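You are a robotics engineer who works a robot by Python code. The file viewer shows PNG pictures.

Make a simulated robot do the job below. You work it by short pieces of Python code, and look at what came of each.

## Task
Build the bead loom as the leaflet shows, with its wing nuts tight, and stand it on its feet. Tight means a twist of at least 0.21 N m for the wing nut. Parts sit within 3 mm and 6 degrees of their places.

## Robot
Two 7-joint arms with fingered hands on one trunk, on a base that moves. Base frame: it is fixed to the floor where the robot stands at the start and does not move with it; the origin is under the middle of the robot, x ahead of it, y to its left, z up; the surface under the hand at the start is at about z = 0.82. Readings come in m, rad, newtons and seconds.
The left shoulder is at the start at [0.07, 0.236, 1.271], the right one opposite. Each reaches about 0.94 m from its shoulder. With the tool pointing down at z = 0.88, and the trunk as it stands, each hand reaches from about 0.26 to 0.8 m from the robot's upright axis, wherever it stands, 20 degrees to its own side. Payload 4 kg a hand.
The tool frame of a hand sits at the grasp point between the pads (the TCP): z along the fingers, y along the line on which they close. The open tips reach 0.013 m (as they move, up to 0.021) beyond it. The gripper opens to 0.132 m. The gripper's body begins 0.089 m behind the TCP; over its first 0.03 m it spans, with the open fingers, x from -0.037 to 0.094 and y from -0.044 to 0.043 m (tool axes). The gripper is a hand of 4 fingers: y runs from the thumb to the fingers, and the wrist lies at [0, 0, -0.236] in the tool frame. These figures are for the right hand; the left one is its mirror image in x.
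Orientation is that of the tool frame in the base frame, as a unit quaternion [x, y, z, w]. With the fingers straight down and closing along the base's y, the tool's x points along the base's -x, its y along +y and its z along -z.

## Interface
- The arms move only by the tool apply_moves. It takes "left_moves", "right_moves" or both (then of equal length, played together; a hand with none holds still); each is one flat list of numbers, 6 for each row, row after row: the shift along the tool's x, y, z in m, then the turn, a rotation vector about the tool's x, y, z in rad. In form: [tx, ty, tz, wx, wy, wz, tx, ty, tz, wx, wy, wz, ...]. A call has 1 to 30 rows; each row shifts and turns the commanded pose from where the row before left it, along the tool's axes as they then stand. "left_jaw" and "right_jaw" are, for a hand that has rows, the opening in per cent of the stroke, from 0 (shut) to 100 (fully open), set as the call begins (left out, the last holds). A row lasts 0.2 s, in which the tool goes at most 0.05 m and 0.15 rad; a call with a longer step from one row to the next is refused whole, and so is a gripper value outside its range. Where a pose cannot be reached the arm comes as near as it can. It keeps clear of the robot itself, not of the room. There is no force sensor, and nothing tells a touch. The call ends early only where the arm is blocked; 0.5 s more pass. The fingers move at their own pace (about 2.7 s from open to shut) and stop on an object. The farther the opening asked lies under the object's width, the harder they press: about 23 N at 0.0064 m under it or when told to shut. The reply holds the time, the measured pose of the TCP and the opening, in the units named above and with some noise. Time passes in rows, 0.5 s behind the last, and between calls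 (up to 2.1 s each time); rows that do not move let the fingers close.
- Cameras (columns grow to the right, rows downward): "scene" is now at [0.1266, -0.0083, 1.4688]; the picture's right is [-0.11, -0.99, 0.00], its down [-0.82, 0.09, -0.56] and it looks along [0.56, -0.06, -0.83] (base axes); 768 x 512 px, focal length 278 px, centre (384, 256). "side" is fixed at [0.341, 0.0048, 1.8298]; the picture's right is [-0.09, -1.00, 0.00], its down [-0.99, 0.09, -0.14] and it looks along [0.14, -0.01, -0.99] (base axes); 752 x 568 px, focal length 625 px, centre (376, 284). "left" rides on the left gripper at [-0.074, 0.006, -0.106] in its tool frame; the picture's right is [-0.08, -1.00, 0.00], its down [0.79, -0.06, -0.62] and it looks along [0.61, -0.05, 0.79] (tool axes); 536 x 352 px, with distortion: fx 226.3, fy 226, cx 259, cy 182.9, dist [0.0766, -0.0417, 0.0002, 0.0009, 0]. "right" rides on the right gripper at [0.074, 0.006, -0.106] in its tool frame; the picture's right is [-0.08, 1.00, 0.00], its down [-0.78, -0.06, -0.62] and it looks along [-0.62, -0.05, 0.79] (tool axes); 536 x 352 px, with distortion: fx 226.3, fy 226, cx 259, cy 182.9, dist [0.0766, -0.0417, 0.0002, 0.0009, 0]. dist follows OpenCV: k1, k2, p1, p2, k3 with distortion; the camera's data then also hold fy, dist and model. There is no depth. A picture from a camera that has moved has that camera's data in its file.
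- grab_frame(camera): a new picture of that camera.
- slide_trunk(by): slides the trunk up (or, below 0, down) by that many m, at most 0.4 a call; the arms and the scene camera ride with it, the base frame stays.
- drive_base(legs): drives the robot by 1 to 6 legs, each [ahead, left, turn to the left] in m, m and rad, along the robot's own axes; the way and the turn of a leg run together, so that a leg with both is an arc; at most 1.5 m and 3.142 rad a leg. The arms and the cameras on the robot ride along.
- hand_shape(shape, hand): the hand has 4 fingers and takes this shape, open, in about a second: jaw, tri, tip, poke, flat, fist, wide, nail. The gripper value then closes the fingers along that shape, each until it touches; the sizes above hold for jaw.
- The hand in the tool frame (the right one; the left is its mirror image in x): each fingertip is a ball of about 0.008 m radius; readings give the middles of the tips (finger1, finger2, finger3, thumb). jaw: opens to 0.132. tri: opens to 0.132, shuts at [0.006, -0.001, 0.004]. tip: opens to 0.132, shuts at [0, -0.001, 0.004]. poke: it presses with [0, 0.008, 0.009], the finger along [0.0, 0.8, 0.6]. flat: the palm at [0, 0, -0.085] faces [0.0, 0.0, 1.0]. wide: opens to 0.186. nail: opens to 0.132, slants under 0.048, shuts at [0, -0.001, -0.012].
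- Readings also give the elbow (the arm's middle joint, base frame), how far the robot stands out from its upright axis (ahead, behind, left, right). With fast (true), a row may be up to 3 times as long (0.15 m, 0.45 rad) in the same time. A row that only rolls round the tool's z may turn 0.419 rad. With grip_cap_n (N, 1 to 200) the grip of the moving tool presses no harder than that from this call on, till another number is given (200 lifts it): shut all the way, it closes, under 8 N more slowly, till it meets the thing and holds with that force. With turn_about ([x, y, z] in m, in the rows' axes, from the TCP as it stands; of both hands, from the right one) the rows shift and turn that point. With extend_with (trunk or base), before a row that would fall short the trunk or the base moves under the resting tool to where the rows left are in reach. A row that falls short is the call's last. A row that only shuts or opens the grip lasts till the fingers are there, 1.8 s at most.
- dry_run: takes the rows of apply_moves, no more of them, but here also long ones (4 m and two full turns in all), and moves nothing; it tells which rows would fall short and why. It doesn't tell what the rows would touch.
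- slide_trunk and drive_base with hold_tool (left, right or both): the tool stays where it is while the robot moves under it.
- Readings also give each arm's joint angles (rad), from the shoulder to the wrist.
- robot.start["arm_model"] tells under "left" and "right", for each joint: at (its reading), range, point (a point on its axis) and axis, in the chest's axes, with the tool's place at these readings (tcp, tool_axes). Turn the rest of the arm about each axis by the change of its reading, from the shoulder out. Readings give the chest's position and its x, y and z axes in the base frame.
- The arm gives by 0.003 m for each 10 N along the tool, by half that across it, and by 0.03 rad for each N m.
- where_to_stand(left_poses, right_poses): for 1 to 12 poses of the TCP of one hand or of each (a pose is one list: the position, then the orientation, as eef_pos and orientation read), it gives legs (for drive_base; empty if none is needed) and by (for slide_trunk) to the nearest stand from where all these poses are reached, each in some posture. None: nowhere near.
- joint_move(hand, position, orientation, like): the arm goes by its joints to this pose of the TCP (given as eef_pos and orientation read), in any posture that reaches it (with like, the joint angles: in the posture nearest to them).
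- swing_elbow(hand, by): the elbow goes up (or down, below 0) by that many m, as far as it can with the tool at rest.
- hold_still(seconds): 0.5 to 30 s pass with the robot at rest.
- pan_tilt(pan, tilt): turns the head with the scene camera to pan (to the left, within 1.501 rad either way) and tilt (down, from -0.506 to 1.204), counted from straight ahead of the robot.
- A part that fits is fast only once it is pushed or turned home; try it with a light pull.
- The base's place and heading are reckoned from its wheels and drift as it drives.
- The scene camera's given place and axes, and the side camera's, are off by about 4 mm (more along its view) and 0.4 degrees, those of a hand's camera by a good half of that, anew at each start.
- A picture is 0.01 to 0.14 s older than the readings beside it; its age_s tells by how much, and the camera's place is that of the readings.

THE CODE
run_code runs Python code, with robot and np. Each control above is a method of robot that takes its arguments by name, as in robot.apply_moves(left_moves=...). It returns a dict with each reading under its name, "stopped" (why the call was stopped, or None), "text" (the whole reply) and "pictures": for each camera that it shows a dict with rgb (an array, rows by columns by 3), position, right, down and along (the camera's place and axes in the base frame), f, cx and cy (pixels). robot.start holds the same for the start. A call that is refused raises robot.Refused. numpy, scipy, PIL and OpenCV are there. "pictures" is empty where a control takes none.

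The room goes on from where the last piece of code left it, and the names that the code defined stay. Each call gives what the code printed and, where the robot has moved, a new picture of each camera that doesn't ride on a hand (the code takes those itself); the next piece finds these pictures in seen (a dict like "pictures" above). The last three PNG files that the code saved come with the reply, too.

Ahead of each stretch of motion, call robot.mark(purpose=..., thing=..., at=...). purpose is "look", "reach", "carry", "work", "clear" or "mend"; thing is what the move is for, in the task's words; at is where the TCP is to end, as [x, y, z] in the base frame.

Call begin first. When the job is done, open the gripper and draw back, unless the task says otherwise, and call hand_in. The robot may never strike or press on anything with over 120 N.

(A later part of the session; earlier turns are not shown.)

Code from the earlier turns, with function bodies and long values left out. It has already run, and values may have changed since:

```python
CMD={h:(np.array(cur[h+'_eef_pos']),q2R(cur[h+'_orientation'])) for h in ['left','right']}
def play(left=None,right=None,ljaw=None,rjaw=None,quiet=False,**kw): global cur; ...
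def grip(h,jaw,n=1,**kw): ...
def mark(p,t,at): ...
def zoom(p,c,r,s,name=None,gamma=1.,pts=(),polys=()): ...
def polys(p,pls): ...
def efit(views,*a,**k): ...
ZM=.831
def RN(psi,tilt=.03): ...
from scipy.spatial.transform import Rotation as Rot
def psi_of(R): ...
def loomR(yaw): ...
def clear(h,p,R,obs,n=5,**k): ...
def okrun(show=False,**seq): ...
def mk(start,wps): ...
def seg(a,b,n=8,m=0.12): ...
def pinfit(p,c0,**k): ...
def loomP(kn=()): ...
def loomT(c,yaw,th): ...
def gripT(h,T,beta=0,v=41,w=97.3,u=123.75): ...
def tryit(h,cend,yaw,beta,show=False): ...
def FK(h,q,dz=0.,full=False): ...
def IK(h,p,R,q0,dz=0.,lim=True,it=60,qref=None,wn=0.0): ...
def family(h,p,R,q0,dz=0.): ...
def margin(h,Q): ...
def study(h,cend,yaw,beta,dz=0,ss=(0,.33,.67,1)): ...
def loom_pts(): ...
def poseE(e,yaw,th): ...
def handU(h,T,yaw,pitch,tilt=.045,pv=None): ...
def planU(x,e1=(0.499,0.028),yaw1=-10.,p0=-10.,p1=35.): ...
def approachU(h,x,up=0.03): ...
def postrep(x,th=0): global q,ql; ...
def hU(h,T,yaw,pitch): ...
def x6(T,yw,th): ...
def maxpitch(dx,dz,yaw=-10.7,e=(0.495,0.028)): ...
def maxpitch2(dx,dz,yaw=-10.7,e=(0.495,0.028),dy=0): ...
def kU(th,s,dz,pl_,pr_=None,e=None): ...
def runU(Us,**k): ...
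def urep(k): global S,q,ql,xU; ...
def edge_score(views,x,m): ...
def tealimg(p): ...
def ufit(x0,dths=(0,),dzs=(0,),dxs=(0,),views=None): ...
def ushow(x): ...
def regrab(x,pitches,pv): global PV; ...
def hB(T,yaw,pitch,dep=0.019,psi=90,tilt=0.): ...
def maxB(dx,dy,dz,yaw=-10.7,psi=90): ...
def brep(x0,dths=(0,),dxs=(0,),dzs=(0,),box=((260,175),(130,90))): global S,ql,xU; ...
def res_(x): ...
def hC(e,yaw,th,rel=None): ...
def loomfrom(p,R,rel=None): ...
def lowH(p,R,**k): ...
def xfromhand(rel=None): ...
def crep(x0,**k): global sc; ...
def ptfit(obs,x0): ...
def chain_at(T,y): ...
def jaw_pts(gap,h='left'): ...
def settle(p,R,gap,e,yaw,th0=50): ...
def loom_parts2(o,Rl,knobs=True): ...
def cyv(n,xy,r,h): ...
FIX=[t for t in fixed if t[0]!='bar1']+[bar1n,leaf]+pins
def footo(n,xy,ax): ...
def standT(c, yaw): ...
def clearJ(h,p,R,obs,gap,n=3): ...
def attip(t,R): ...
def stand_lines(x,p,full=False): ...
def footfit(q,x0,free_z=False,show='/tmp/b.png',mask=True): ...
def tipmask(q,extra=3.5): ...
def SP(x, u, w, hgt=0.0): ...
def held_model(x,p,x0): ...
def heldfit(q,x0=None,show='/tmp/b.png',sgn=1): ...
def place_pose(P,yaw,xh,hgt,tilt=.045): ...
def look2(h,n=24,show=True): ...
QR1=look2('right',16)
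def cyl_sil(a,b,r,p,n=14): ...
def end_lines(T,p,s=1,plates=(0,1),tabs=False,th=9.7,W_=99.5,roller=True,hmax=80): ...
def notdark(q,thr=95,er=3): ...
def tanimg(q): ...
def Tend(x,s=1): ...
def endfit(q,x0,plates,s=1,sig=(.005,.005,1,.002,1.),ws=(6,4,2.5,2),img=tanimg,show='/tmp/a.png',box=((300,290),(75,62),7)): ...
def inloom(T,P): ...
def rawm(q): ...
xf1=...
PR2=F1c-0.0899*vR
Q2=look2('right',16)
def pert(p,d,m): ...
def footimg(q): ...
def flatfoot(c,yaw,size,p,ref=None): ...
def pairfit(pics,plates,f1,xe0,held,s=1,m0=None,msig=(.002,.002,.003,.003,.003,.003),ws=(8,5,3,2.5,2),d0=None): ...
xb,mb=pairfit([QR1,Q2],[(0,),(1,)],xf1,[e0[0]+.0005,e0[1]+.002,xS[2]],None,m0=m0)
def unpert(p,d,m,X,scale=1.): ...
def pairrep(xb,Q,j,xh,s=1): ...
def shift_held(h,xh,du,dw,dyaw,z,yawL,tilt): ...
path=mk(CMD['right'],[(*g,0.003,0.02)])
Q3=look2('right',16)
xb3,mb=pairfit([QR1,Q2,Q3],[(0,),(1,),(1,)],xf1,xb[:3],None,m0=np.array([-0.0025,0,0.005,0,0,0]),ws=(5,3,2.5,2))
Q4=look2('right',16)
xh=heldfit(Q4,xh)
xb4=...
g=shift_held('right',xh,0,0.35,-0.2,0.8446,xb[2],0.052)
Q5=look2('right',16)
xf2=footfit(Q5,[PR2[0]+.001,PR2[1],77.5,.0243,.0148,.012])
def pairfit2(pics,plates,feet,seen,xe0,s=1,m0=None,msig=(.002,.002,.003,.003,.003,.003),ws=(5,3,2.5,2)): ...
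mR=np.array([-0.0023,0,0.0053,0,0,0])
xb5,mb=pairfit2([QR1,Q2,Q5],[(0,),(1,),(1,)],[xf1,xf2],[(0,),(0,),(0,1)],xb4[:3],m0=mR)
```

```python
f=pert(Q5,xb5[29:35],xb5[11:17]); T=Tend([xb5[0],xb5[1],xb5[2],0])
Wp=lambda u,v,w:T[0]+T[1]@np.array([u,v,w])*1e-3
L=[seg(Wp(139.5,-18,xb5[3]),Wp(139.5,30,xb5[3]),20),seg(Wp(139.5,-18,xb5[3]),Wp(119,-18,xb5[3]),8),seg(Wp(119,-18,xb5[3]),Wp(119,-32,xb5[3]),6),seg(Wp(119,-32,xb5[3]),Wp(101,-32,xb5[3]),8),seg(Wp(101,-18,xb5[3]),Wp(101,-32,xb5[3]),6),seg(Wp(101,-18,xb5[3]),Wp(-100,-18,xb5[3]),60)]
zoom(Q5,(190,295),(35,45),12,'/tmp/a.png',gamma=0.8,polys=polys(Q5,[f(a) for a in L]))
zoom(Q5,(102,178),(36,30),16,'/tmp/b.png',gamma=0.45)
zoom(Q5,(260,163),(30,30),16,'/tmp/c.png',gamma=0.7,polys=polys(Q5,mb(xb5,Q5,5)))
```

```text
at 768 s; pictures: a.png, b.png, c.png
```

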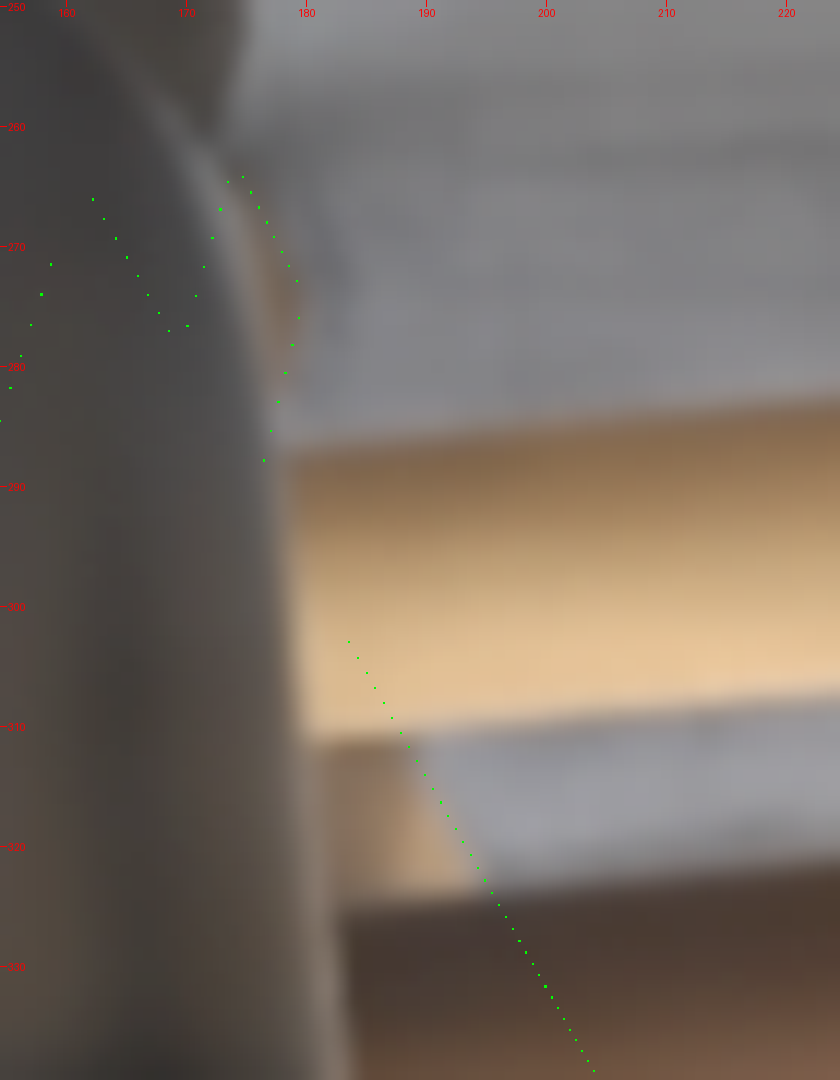

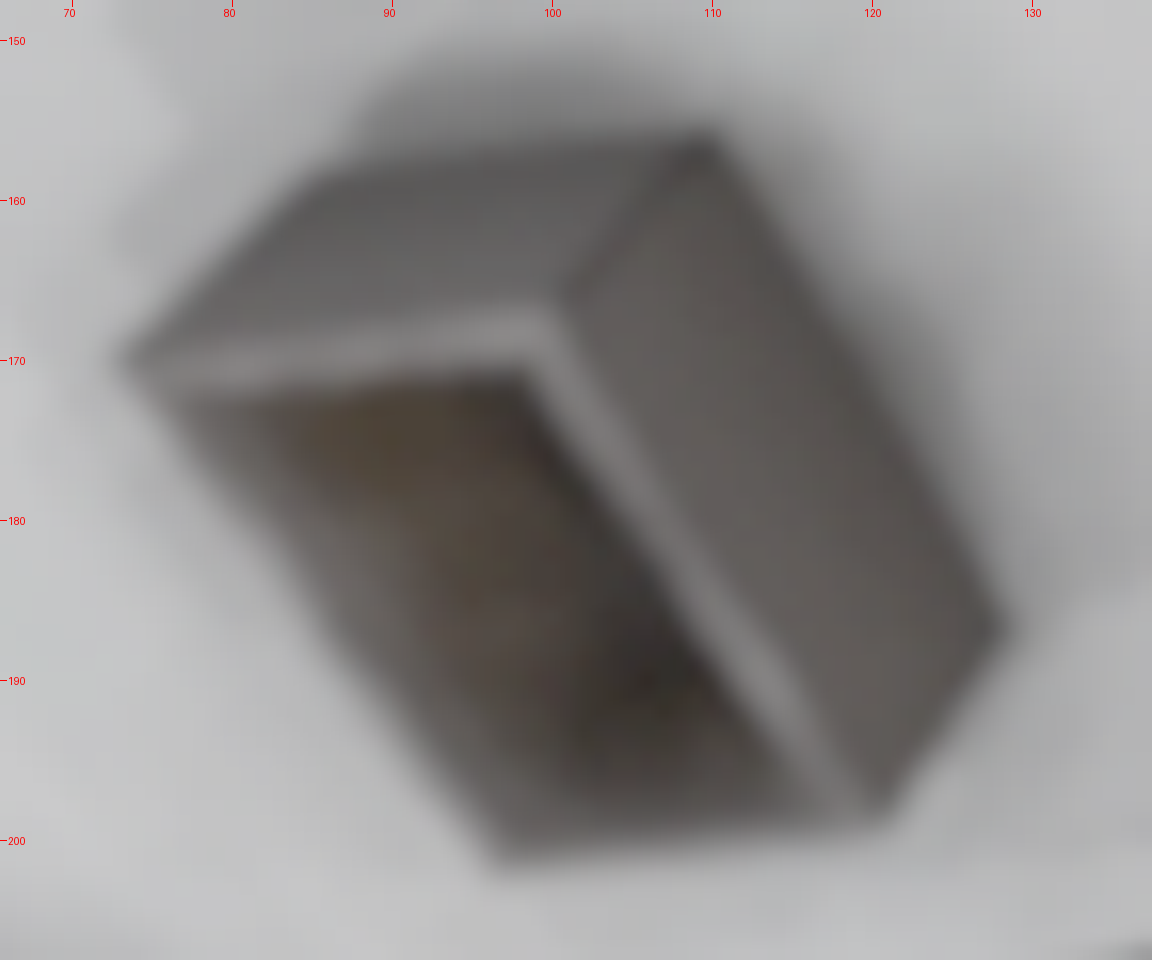

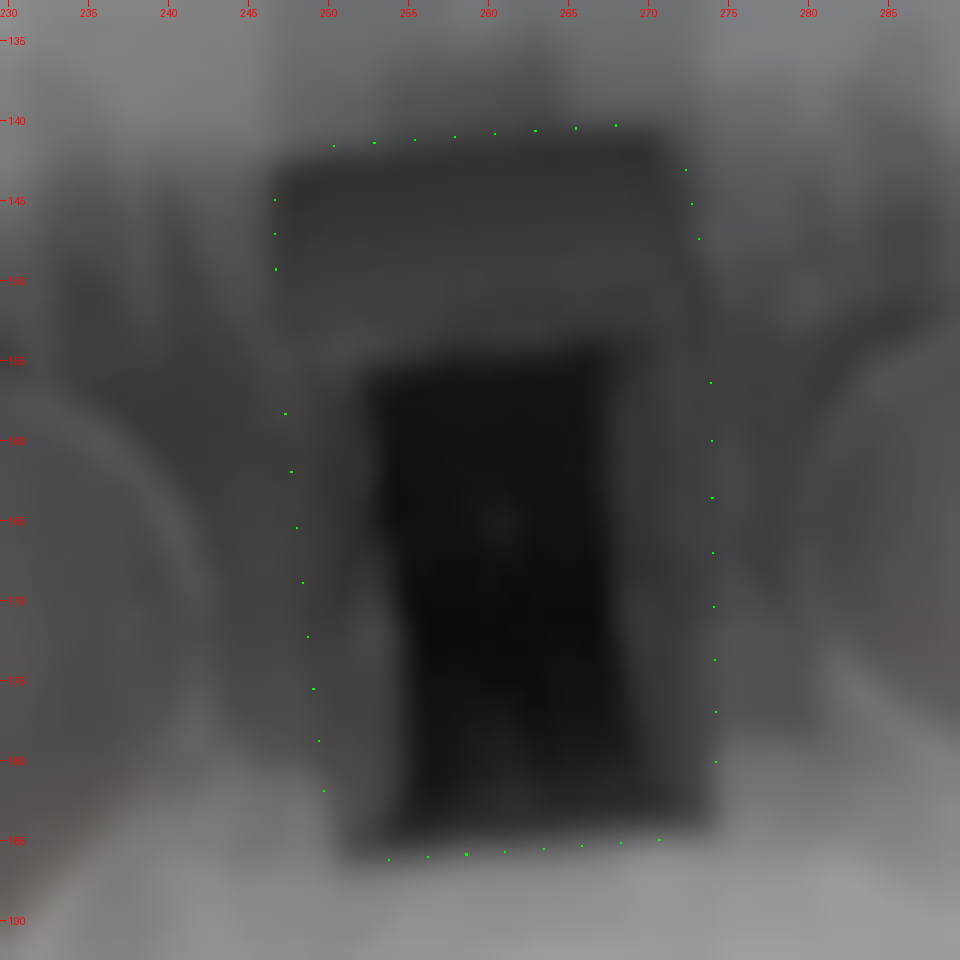

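```python
p,R=CMD['right']; wd=standT((0,0),xb5[2]+1.2)[1][:,2]
path=[(p-wd*a*1e-3+[0,0,0.0006],R) for a in (1.8,3.0,3.5)]
mark('work','foot',path[-1][0])
play(right=path)
Q6=look2('right',16)
def ends_only(x,p,size):
    L=flatfoot(x[:2],x[2],size,p,x); return L
xf2=np.r_[xb5[-3:-1],76.8]
xb6,mb=pairfit2([QR1,Q2,Q6],[(0,),(1,),(1,)],[xb5[5:8],xf2],[(0,),(0,),(0,1)],xb5[:3],m0=mR)
zoom(Q6,(263,163),(34,30),16,'/tmp/c.png',gamma=0.7,polys=polys(Q6,mb(xb6,Q6,5)))
```

```text
right t=769.1 pos [ 0.3857 -0.1166  0.8453] err mm [-0.3 -0.2  0.1] rot mrad [-1.6  0.9  2. ] open 0.022 q [1.585, 0.518, -1.967, 2.096, -1.215, -0.134, 0.202]
  psi 76.77 tcp [ 0.3866 -0.1169  0.8461] pos err [ 0.62 -0.47  0.89] rot err [-0.1 -0.4  0.8] tips [  0.3  19.2   5.   -0.3 -21.8   4.1]
th,W [ 9.12 97.73] size [22.79 14.21 11.91] mount [-2.5 -0.   6.2  3.3 -6.2  1. ] loom yaw -13.42
foot1 [214.78 -26.    -0.35] 77.4 foot2 [216.03 -26.    88.94] 75.95 plates 88.61 feet 89.3 line yaw -12.63
at 769 s; pictures: scene, side, c.png
```

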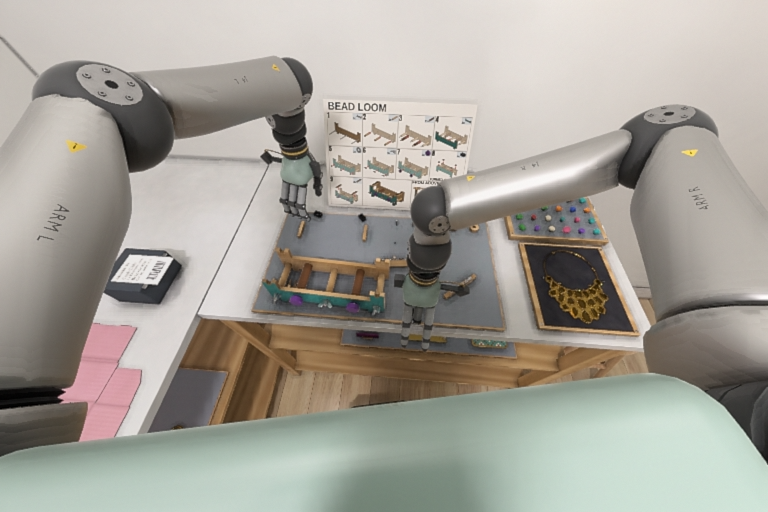

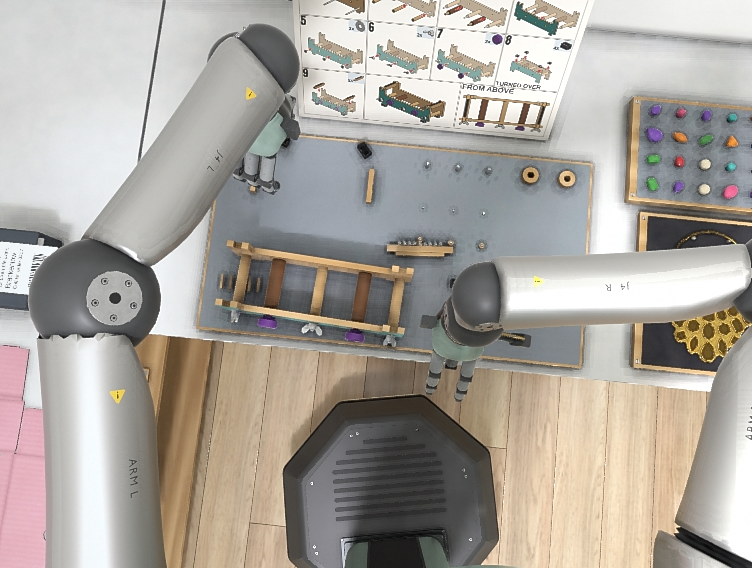

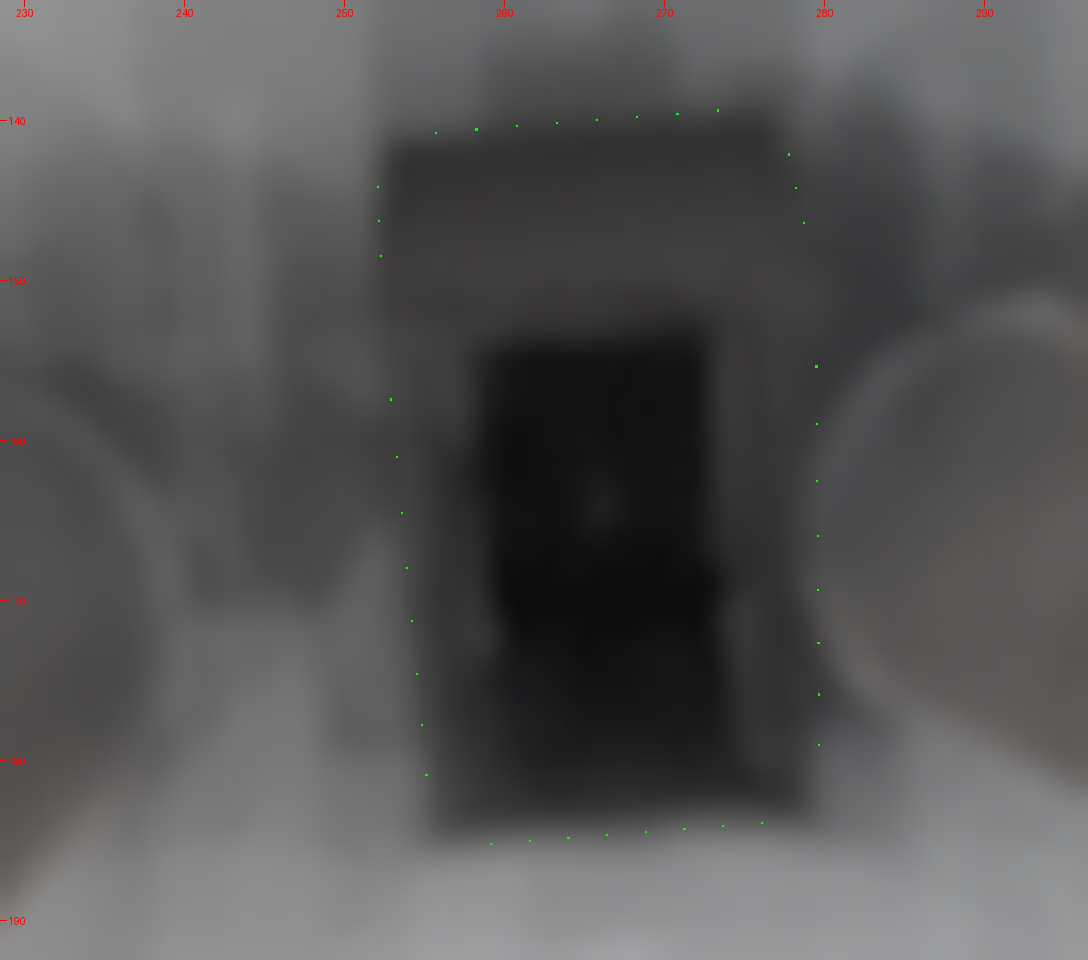

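```python
p,R=CMD['right']; ud=standT((0,0),xb5[2]+1.2)[1][:,0]
path=[(p+ud*0.0009,R),(p+ud*0.0009-wd*0.0008,R)]
play(right=path)
Q7=look2('right',16)
xb7,mb=pairfit2([QR1,Q2,Q7],[(0,),(1,),(1,)],[xb6[5:8],np.r_[xb6[-3:-1]+[.0006,0],77.]],[(0,),(0,),(0,1)],xb6[:3],m0=mR)
zoom(Q7,(263,163),(34,30),16,'/tmp/c.png',gamma=0.7,polys=polys(Q7,mb(xb7,Q7,5)))
```

```text
right t=769.9 pos [ 0.3863 -0.1176  0.8465] err mm [-0.2 -0.1  1.3] rot mrad [-1.6  0.9  2. ] open 0.0219 q [1.585, 0.518, -1.967, 2.094, -1.216, -0.133, 0.201]
  psi 76.78 tcp [ 0.387  -0.116   0.8457] pos err [0.44 1.42 0.5 ] rot err [-5.4  0.2  1.2] tips [  0.3  19.2   5.    0.5 -20.3   3.1]
th,W [ 9.11 97.7 ] size [22.78 14.08 11.95] mount [-2.  -0.3  6.4  2.4 -9.4  0.7] loom yaw -13.54
foot1 [214.89 -26.    -0.48] 77.31 foot2 [216.26 -26.    87.95] 74.36 plates 88.59 feet 88.44 line yaw -12.65
at 770 s; pictures: scene, side, c.png
```

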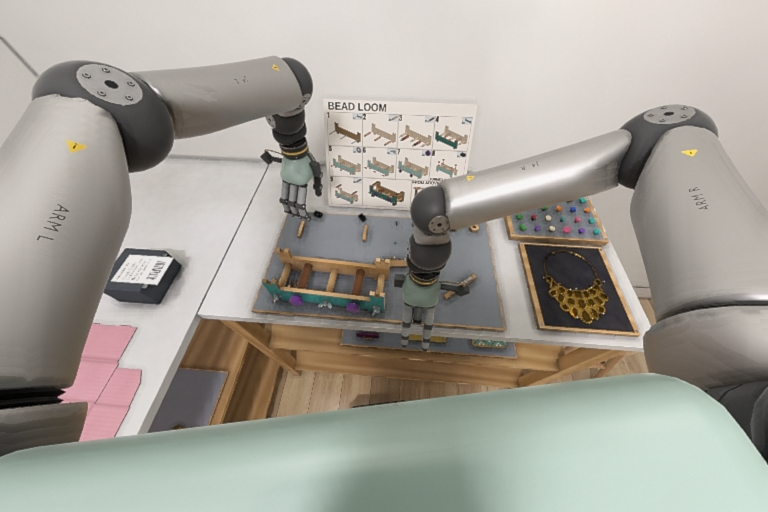

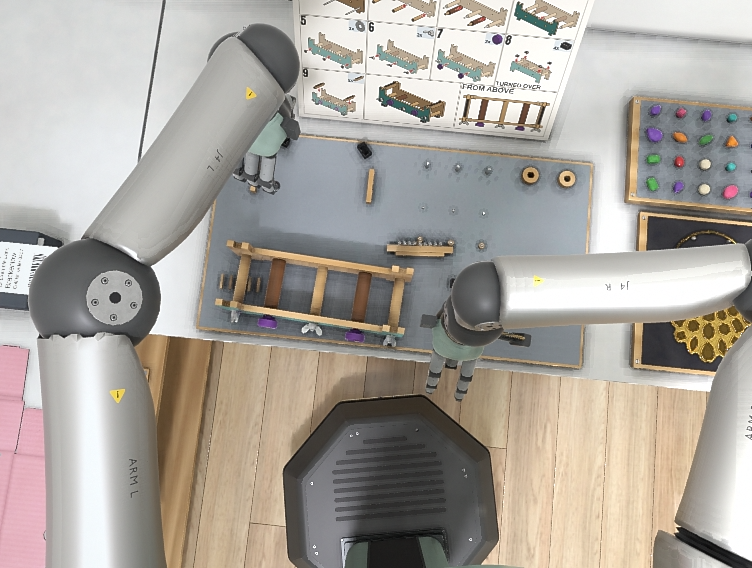

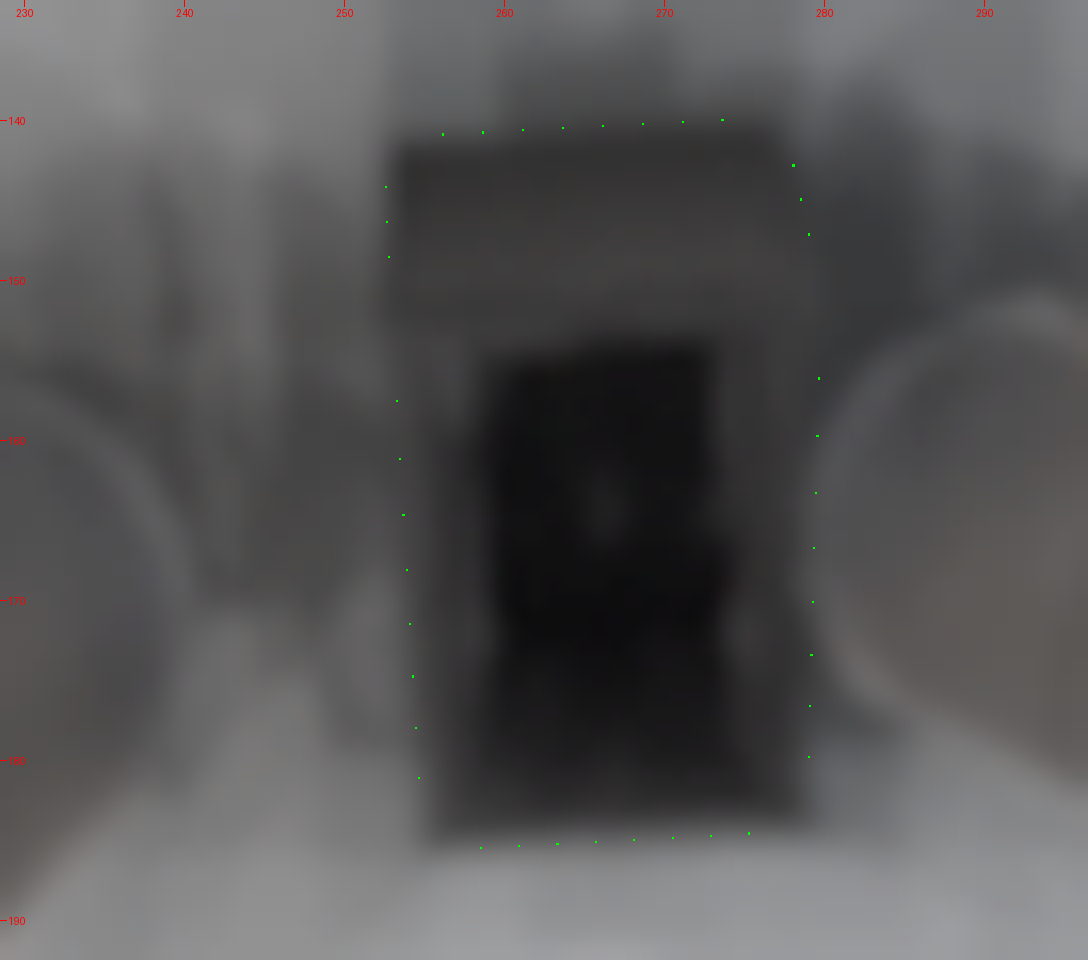

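```python
p,R=CMD['right']; Tp=standT((0,0),-12.62)[1]; ud,wd=Tp[:,0],Tp[:,2]
path=[(p+wd*0.001+ud*0.002,R),(p+wd*0.0012+ud*0.009,R),(p+wd*0.0004+ud*0.009,R),(p+ud*0.009,R)]
play(right=path)
Q8=look2('right',16)
xb8,mb=pairfit2([QR1,Q2,Q8],[(0,),(1,),(1,)],[xb7[5:8],np.r_[xb7[-3:-1],76.]],[(0,),(0,),(0,1)],xb7[:3],m0=mR)
zoom(Q8,(265,173),(34,30),16,'/tmp/c.png',gamma=0.7,polys=polys(Q8,mb(xb8,Q8,5)))
```

```text
right t=771.2 pos [ 0.385  -0.1256  0.8455] err mm [0.4 0.6 0.3] rot mrad [-1.6  0.9  2. ] open 0.0224 q [1.587, 0.546, -1.972, 2.11, -1.215, -0.14, 0.185]
  psi 76.83 tcp [ 0.3848 -0.1265  0.845 ] pos err [ 0.22 -0.31 -0.22] rot err [-3.7  2.3  2.1] tips [  0.3  19.2   5.    0.5 -20.3   3.1]
th,W [ 9.08 97.63] size [22.75 14.09 11.85] mount [ -2.5  -0.2   6.4   1.7 -10.9   0.5] loom yaw -13.56
foot1 [215.01 -26.    -0.47] 77.29 foot2 [217.06 -26.    87.44] 78.95 plates 88.55 feet 87.94 line yaw -12.22
at 771 s; pictures: scene, side, c.png
```

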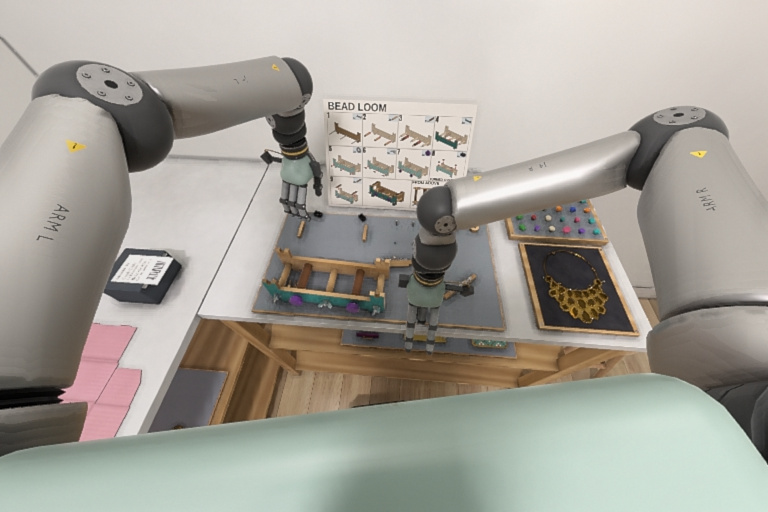

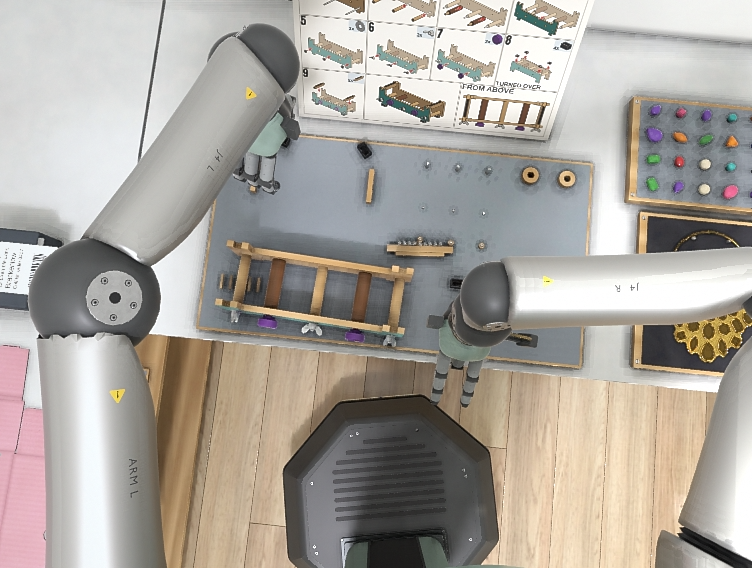

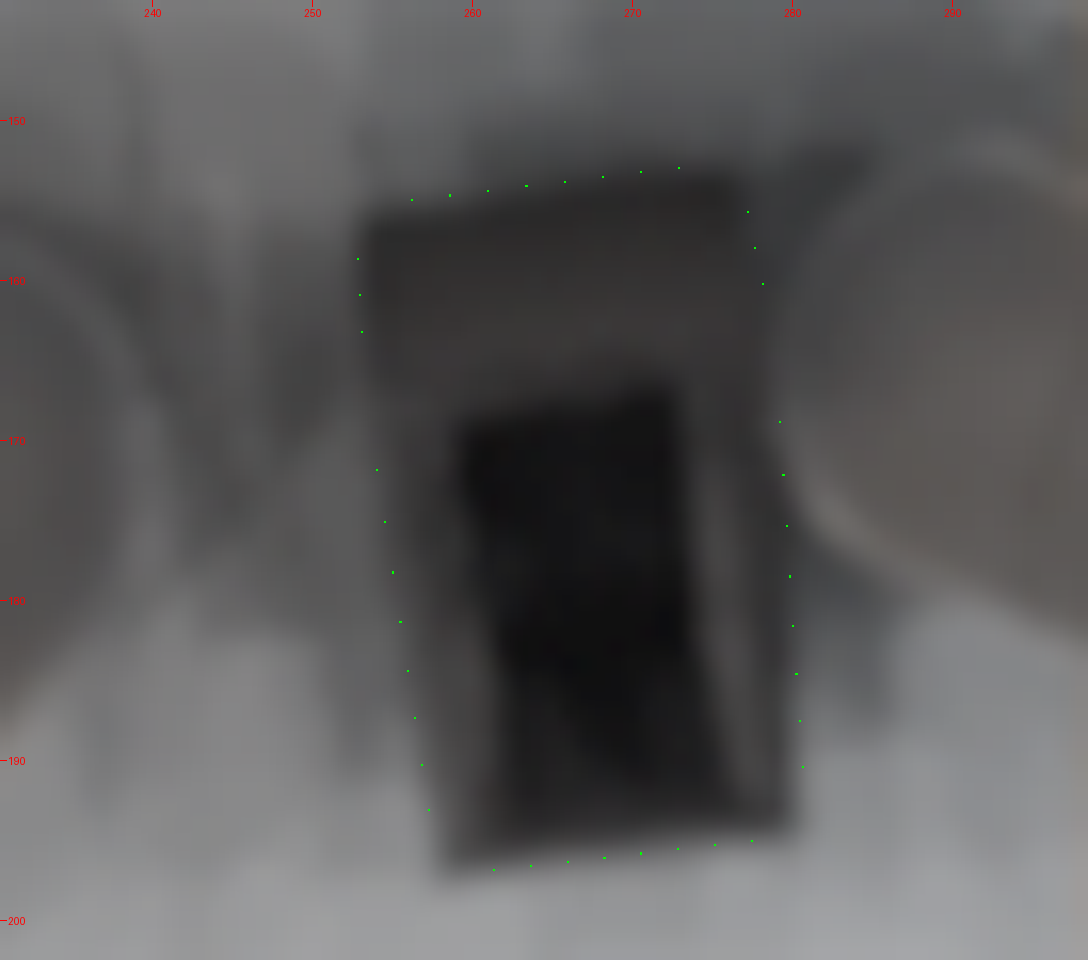

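```python
p,R=CMD['right']
path=[(p+wd*0.003-ud*0.001,R),(p+wd*0.0055-ud*0.0042,R),(p+wd*0.0068-ud*0.0044,R)]
play(right=path)
Q9=look2('right',16)
xb9,mb=pairfit2([QR1,Q2,Q9],[(0,),(1,),(1,)],[xb8[5:8],xb8[-3:]],[(0,),(0,),(0,1)],xb8[:3],m0=mR)
zoom(Q9,(256,168),(34,30),16,'/tmp/c.png',gamma=0.7,polys=polys(Q9,mb(xb9,Q9,5)))
```

```text
right t=772.3 pos [ 0.3798 -0.1218  0.8461] err mm [ 0.9 -1.3  0.9] rot mrad [-6.  -0.   2.1] open 0.0213 q [1.583, 0.531, -1.967, 2.121, -1.222, -0.145, 0.215]
  psi 76.72 tcp [ 0.3784 -0.1217  0.8462] pos err [-0.48 -1.29  1.03] rot err [-3.5  0.5  0.2] tips [  0.3  19.2   5.   -0.2 -22.2   4. ]
th,W [ 8.99 97.88] size [22.86 14.13 11.86] mount [-2.4 -0.3  5.9  2.  -8.5 -0. ] loom yaw -13.68
foot1 [214.98 -26.    -0.75] 77.23 foot2 [217.23 -26.    87.66] 77.57 plates 88.9 feet 88.43 line yaw -12.22
at 772 s; pictures: scene, side, c.png
```

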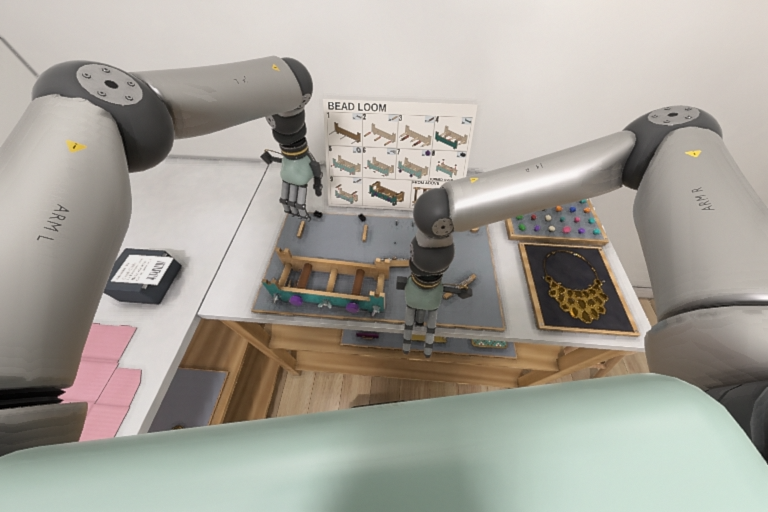

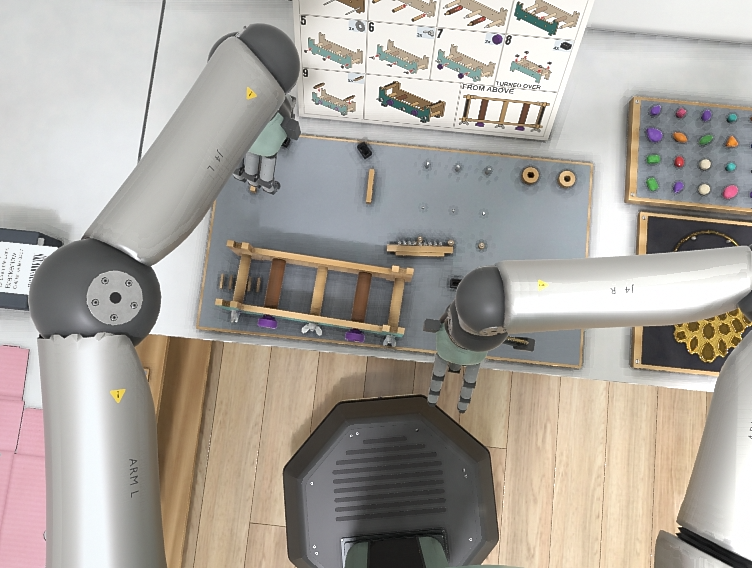

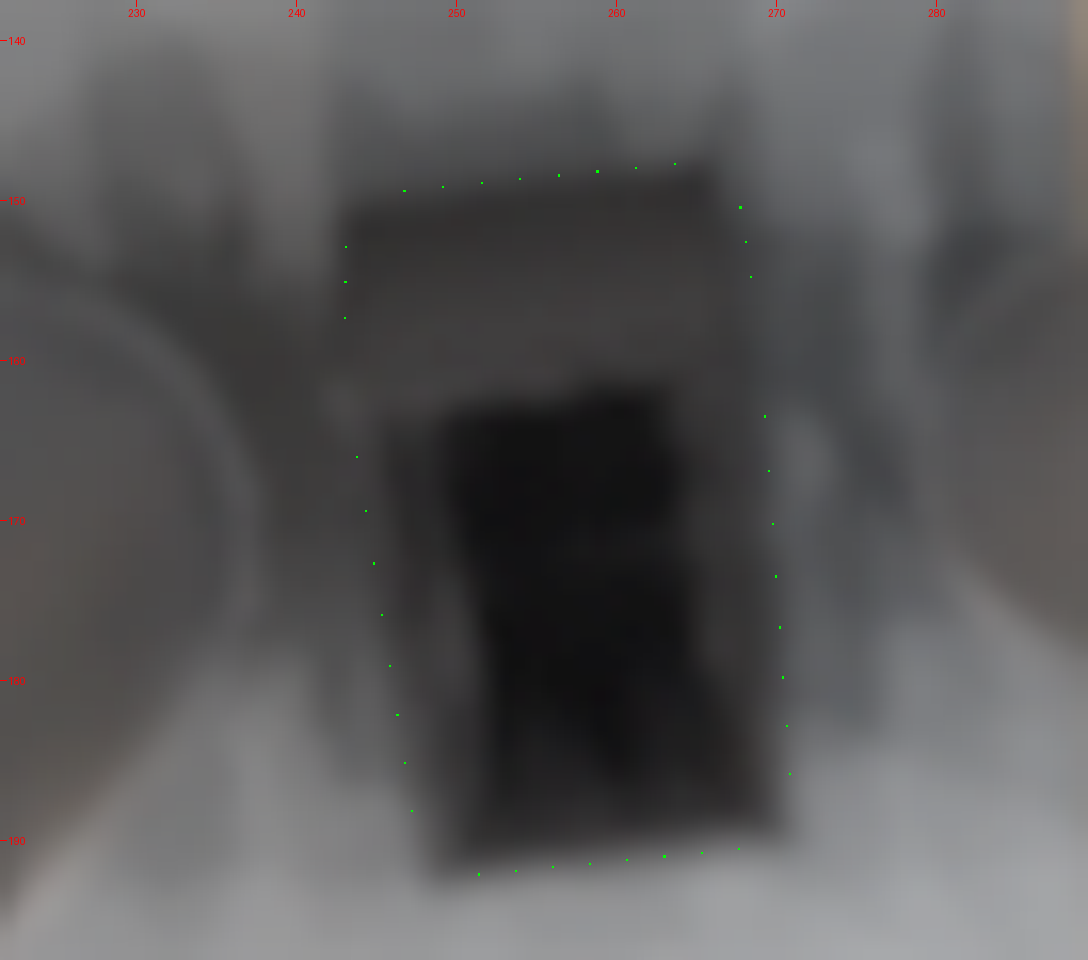

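```python
fR1=xb9[5:8].copy(); fR2=xb9[-3:].copy(); eR=xb9[:3].copy(); print(fR1,fR2,eR)
footR1=footo('footR1',fR1[:2],fR1[2]); footR2=footo('footR2',fR2[:2],fR2[2])
def spacer_grip(x,s=1,tilt=0.,below=0.002,h='right'):
    """x as for Tend (6)"""
    o,R=Tend(x,s); c=o+R@[s*0.122,0,0.049]
    Rl0=loomR(x[2])@Rot.from_euler('x',90,degrees=True).as_matrix()
    Rh=R@Rl0.T@RN(180+x[2] if s==1 else x[2],tilt)
    return c-Rh@np.array([0,-0.0006,0.0045-below]),Rh
cP=(fR1[:2]+fR2[:2])/2; ywP=-12.3; uP=loomR(ywP)[:2,0]; eT=cP+uP*0.012
noMat=[t for t in FIX if t[0]!='mat']
for tilt in (0.03,0,-0.04):
    x=np.r_[eR,0,0,0]; g=spacer_grip(x,tilt=tilt); ob=loom_parts2(*Tend(x))
    print(tilt,'open',clear('right',*g,[o for o in ob if o[0]!='spacer2']+noMat+[footR1,footR2],3,gap=0.024,spare=0.103))
    print(tilt,'shut',clear('right',*g,[o for o in ob if o[0]!='spacer2']+noMat+[footR1,footR2],3,gap=0.013,spare=0.08))
    x=np.r_[eT,ywP,0.002,0.009,0]; g=spacer_grip(x,tilt=tilt)
    print(tilt,'end ',clear('right',*g,noMat+[footR1,footR2],2,gap=0.013,spare=0.089),clear('right',*g,noMat,1,gap=0.013,spare=0.078))
```

```text
[ 0.4706 -0.1339 77.2348] [ 0.3841 -0.1152 77.5717] [  0.4435  -0.0317 -13.6764]
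0.03 open [(np.float64(2.8), 'roller', [-0.0, -34.0, -22.0]), (np.float64(22.7), 'wood post', [23.0, 38.0, -81.0]), (np.float64(23.7), 'teal post', [-23.0, 38.0, -81.0])]
0.03 shut [(np.float64(5.4), 'roller', [-0.0, -34.0, -25.0]), (np.float64(15.9), 'footR2', [-23.0, 80.0, 3.0]), (np.float64(19.2), 'wood post', [23.0, 40.0, -72.0])]
0.03 end  [(np.float64(13.0), 'bar2', [23.0, 89.0, -3.0]), (np.float64(32.7), 'footR1', [-0.0, -16.0, 3.0])] [(np.float64(5.6), 'bar2', [23.0, 78.0, 4.0])]
0 open [(np.float64(4.0), 'roller', [-0.0, -34.0, -22.0]), (np.float64(23.4), 'wood post', [23.0, 38.0, -81.0]), (np.float64(24.3), 'teal post', [-23.0, 38.0, -81.0])]
0 shut [(np.float64(6.7), 'roller', [-0.0, -34.0, -25.0]), (np.float64(13.6), 'footR2', [-23.0, 80.0, 3.0]), (np.float64(19.5), 'footR1', [23.0, 80.0, 3.0])]
0 end  [(np.float64(10.3), 'bar2', [23.0, 89.0, -3.0]), (np.float64(32.9), 'footR1', [-0.0, -16.0, 3.0])] [(np.float64(3.3), 'bar2', [23.0, 78.0, 4.0])]
-0.04 open [(np.float64(5.6), 'roller', [-0.0, -34.0, -22.0]), (np.float64(23.4), 'footR2', [-23.0, 103.0, -12.0]), (np.float64(24.4), 'wood post', [23.0, 38.0, -81.0])]
-0.04 shut [(np.float64(8.4), 'roller', [-0.0, -34.0, -25.0]), (np.float64(10.7), 'footR2', [-23.0, 80.0, 3.0]), (np.float64(17.3), 'footR1', [23.0, 80.0, 3.0])]
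-0.04 end  [(np.float64(6.8), 'bar2', [23.0, 89.0, -3.0]), (np.float64(33.2), 'footR1', [-0.0, -16.0, 3.0])] [(np.float64(0.1), 'bar2', [23.0, 78.0, 4.0])]
at 772 s; pictures: none, as the robot has not moved
```

```python
x=np.r_[eR,0.001,0,0]; gS=spacer_grip(x,tilt=0.01); p,R=CMD['right']
obL=loom_parts2(*Tend(np.r_[eR,0,0,0]))
hv=gS[0]+[0,0,0.024]
path=mk(CMD['right'],[(p+[0,0,0.016],R,0.007),(p+[0.012,-0.004,0.045],RN(95,.03),0.02,.135),(np.r_[0.428,-0.098,0.905],RN(155,.02),0.02,.135),(hv+[-0.003,-0.012,0.008],gS[1],0.025,.135),(hv,gS[1],0.012)])
for p_,R_ in path: print(p_.round(3),round(psi_of(R_)%360),clear('right',p_,R_,obL+noMat+[footR1,footR2],2,gap=0.024,spare=0.103))
print(okrun(right=path))
```

```text
[ 0.379 -0.12   0.851] 77 [(np.float64(1.9), 'footR2', [-0.0, -22.0, 3.0]), (np.float64(43.9), 'footR1', [-0.0, -41.0, -31.0])]
[ 0.379 -0.12   0.856] 77 [(np.float64(4.4), 'footR2', [-0.0, -22.0, 3.0]), (np.float64(47.5), 'footR1', [-0.0, -41.0, -31.0])]
[ 0.38  -0.121  0.862] 78 [(np.float64(9.5), 'footR2', [-0.0, -22.0, 3.0]), (np.float64(51.0), 'footR1', [-0.0, -38.0, -26.0])]
[ 0.383 -0.122  0.871] 83 [(np.float64(18.5), 'footR2', [-0.0, 19.0, 5.0]), (np.float64(53.7), 'footR1', [-0.0, -26.0, -7.0])]
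[ 0.387 -0.123  0.881] 89 [(np.float64(26.1), 'footR2', [-0.0, 19.0, 5.0]), (np.float64(55.6), 'footR1', [-0.0, -22.0, 3.0])]
[ 0.391 -0.124  0.889] 95 [(np.float64(33.4), 'footR2', [-0.0, 19.0, 5.0]), (np.float64(57.4), 'footR1', [-0.0, -22.0, 3.0])]
[ 0.396 -0.121  0.892] 103 [(np.float64(36.7), 'footR2', [-0.0, 19.0, 5.0]), (np.float64(48.8), 'wood post', [-0.0, -51.0, -44.0])]
[ 0.4   -0.118  0.894] 110 [(np.float64(38.5), 'footR2', [-0.0, 19.0, 5.0]), (np.float64(39.7), 'wood post', [-0.0, -51.0, -44.0])]
[ 0.405 -0.115  0.896] 118 [(np.float64(32.0), 'wood post', [-0.0, -51.0, -44.0]), (np.float64(40.3), 'footR2', [-0.0, 19.0, 5.0])]
[ 0.409 -0.111  0.898] 125 [(np.float64(26.1), 'wood post', [-0.0, -51.0, -44.0]), (np.float64(42.2), 'footR2', [-0.0, 19.0, 5.0])]
[ 0.414 -0.108  0.899] 133 [(np.float64(22.5), 'wood post', [-0.0, -51.0, -44.0]), (np.float64(41.6), 'wood', [-0.0, -41.0, -31.0])]
[ 0.419 -0.105  0.901] 140 [(np.float64(21.5), 'wood post', [-0.0, -51.0, -44.0]), (np.float64(39.6), 'wood', [-0.0, -34.0, -22.0])]
[ 0.423 -0.101  0.903] 148 [(np.float64(21.9), 'wood post', [-0.0, -44.0, -35.0]), (np.float64(37.7), 'wood', [-0.0, -30.0, -14.0])]
[ 0.428 -0.095  0.904] 154 [(np.float64(22.0), 'wood post', [-0.0, -41.0, -31.0]), (np.float64(34.1), 'wood', [-0.0, -26.0, -7.0])]
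[ 0.432 -0.08   0.903] 159 [(np.float64(23.0), 'wood post', [-0.0, -38.0, -26.0]), (np.float64(28.8), 'spacer2', [-0.0, -22.0, 3.0])]
[ 0.437 -0.062  0.901] 163 [(np.float64(18.4), 'spacer2', [-0.0, -22.0, 3.0]), (np.float64(25.2), 'wood post', [-0.0, -38.0, -26.0])]
[ 0.441 -0.047  0.898] 166 [(np.float64(15.4), 'spacer2', [-0.0, -22.0, 3.0]), (np.float64(27.6), 'wood post', [-0.0, -34.0, -22.0])]
[ 0.443 -0.038  0.895] 166 [(np.float64(14.9), 'spacer2', [-0.0, -22.0, 3.0]), (np.float64(24.1), 'roller', [-0.0, -24.0, -0.0])]
[ 0.444 -0.034  0.891] 166 [(np.float64(15.1), 'spacer2', [-0.0, -22.0, 3.0]), (np.float64(18.2), 'roller', [-0.0, -24.0, -0.0])]
[ 0.444 -0.032  0.891] 166 [(np.float64(14.2), 'spacer2', [-0.0, 19.0, 5.0]), (np.float64(16.7), 'roller', [-0.0, -24.0, -0.0])]
True
at 772 s; pictures: scene, side
```

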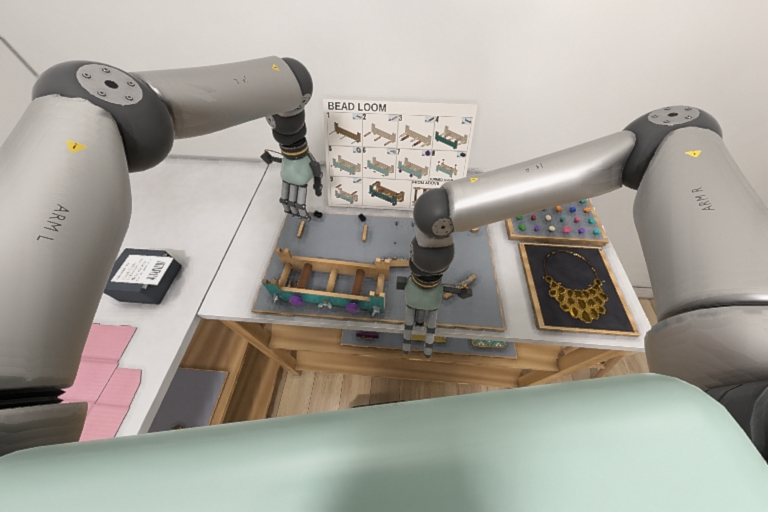

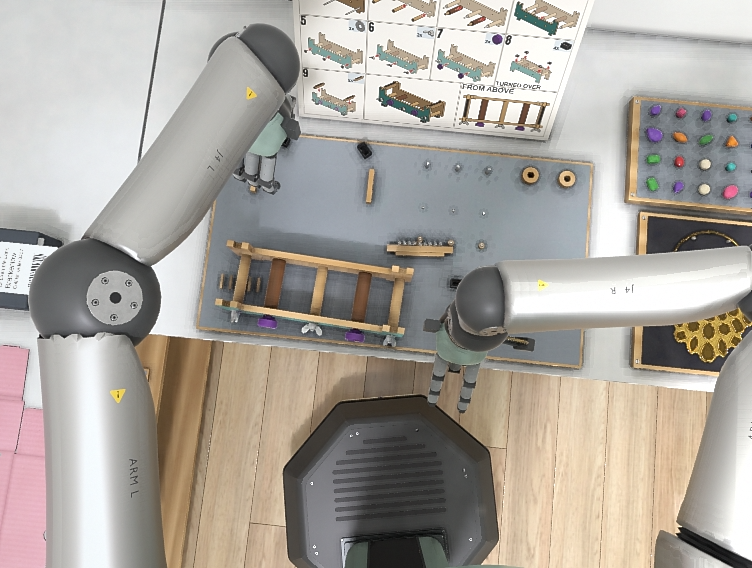

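```python
mark('reach','bead loom (right end spacer)',gS[0])
play(right=path,rjaw=0.026)
q=look2('right',10)
def end_lines2(T,p,s=1,th=9.0,W_=98.,near='wood'):
    o,R=T; W=lambda u,v,w:o+R@np.array([s*u,v,w+0.75])*1e-3; out=[]
    out+=cyl_sil(W(122,0,12),W(122,0,86),.008,p,24)
    for w in (0,th): out+=[seg(W(60,30,w),W(105,30,w),10)]
    for w0,w1 in ((0,th),(W_-th,W_)):
        for a,b in ((107.5,118.1),(128.7,139.5)):
            out+=[seg(W(a,60,w0),W(b,60,w0),3),seg(W(a,60,w1),W(b,60,w1),3),seg(W(a,60,w0),W(a,60,w1),3),seg(W(b,60,w0),W(b,60,w1),3)]
    for w in (0,W_-th):
        out+=[seg(W(139.5,-18,w),W(139.5,58,w),14),seg(W(121,-18,w),W(138,-18,w),5),seg(W(119,-19,w),W(119,-31,w),4),seg(W(102,-32,w),W(118,-32,w),6),seg(W(101,-19,w),W(101,-31,w),4),seg(W(60,-18,w),W(99,-18,w),10),seg(W(107.5,31,w),W(107.5,58,w),6)]
    return out
def calq(q,m=None):
    """picture with the calibrated camera mount"""
    m=mRc if m is None else m; p=dict(q); Rt=q['tool'][1]; p['position']=q['position']+Rt@m[:3]; Rm=Rot.from_rotvec(Rt@m[3:6]).as_matrix()
    for k in ('right','down','along'): p[k]=Rm@np.array(q[k])
    return p
mRc=np.array([-0.0024,-0.0002,0.006,0.002,-0.007,0.0005])
qc=calq(q)
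zoom(qc,(268,176),(268,176),3,'/tmp/a.png',gamma=0.8,polys=polys(qc,end_lines2(Tend(np.r_[eR,0]),qc)+flatfoot(fR1,fR1[2],[.023,.0142,.012],qc)+flatfoot(fR2,fR2[2],[.023,.0142,.012],qc)))
```

```text
right t=776.8 pos [ 0.4438 -0.0315  0.8888] err mm [-0.3  0.9 -1.7] rot mrad [-0.2 -1.2  4.1] open 0.0255 q [1.723, 0.236, -1.972, 1.874, -1.189, 0.031, -1.292]
  psi 166.55 tcp [ 0.4453 -0.0324  0.89  ] pos err [ 1.19 -0.05 -0.51] rot err [-2.8 -0.1  4. ] tips [  0.2  20.7   5.2  -0.3 -22.8   4.2]
at 777 s; pictures: scene, side, a.png
```

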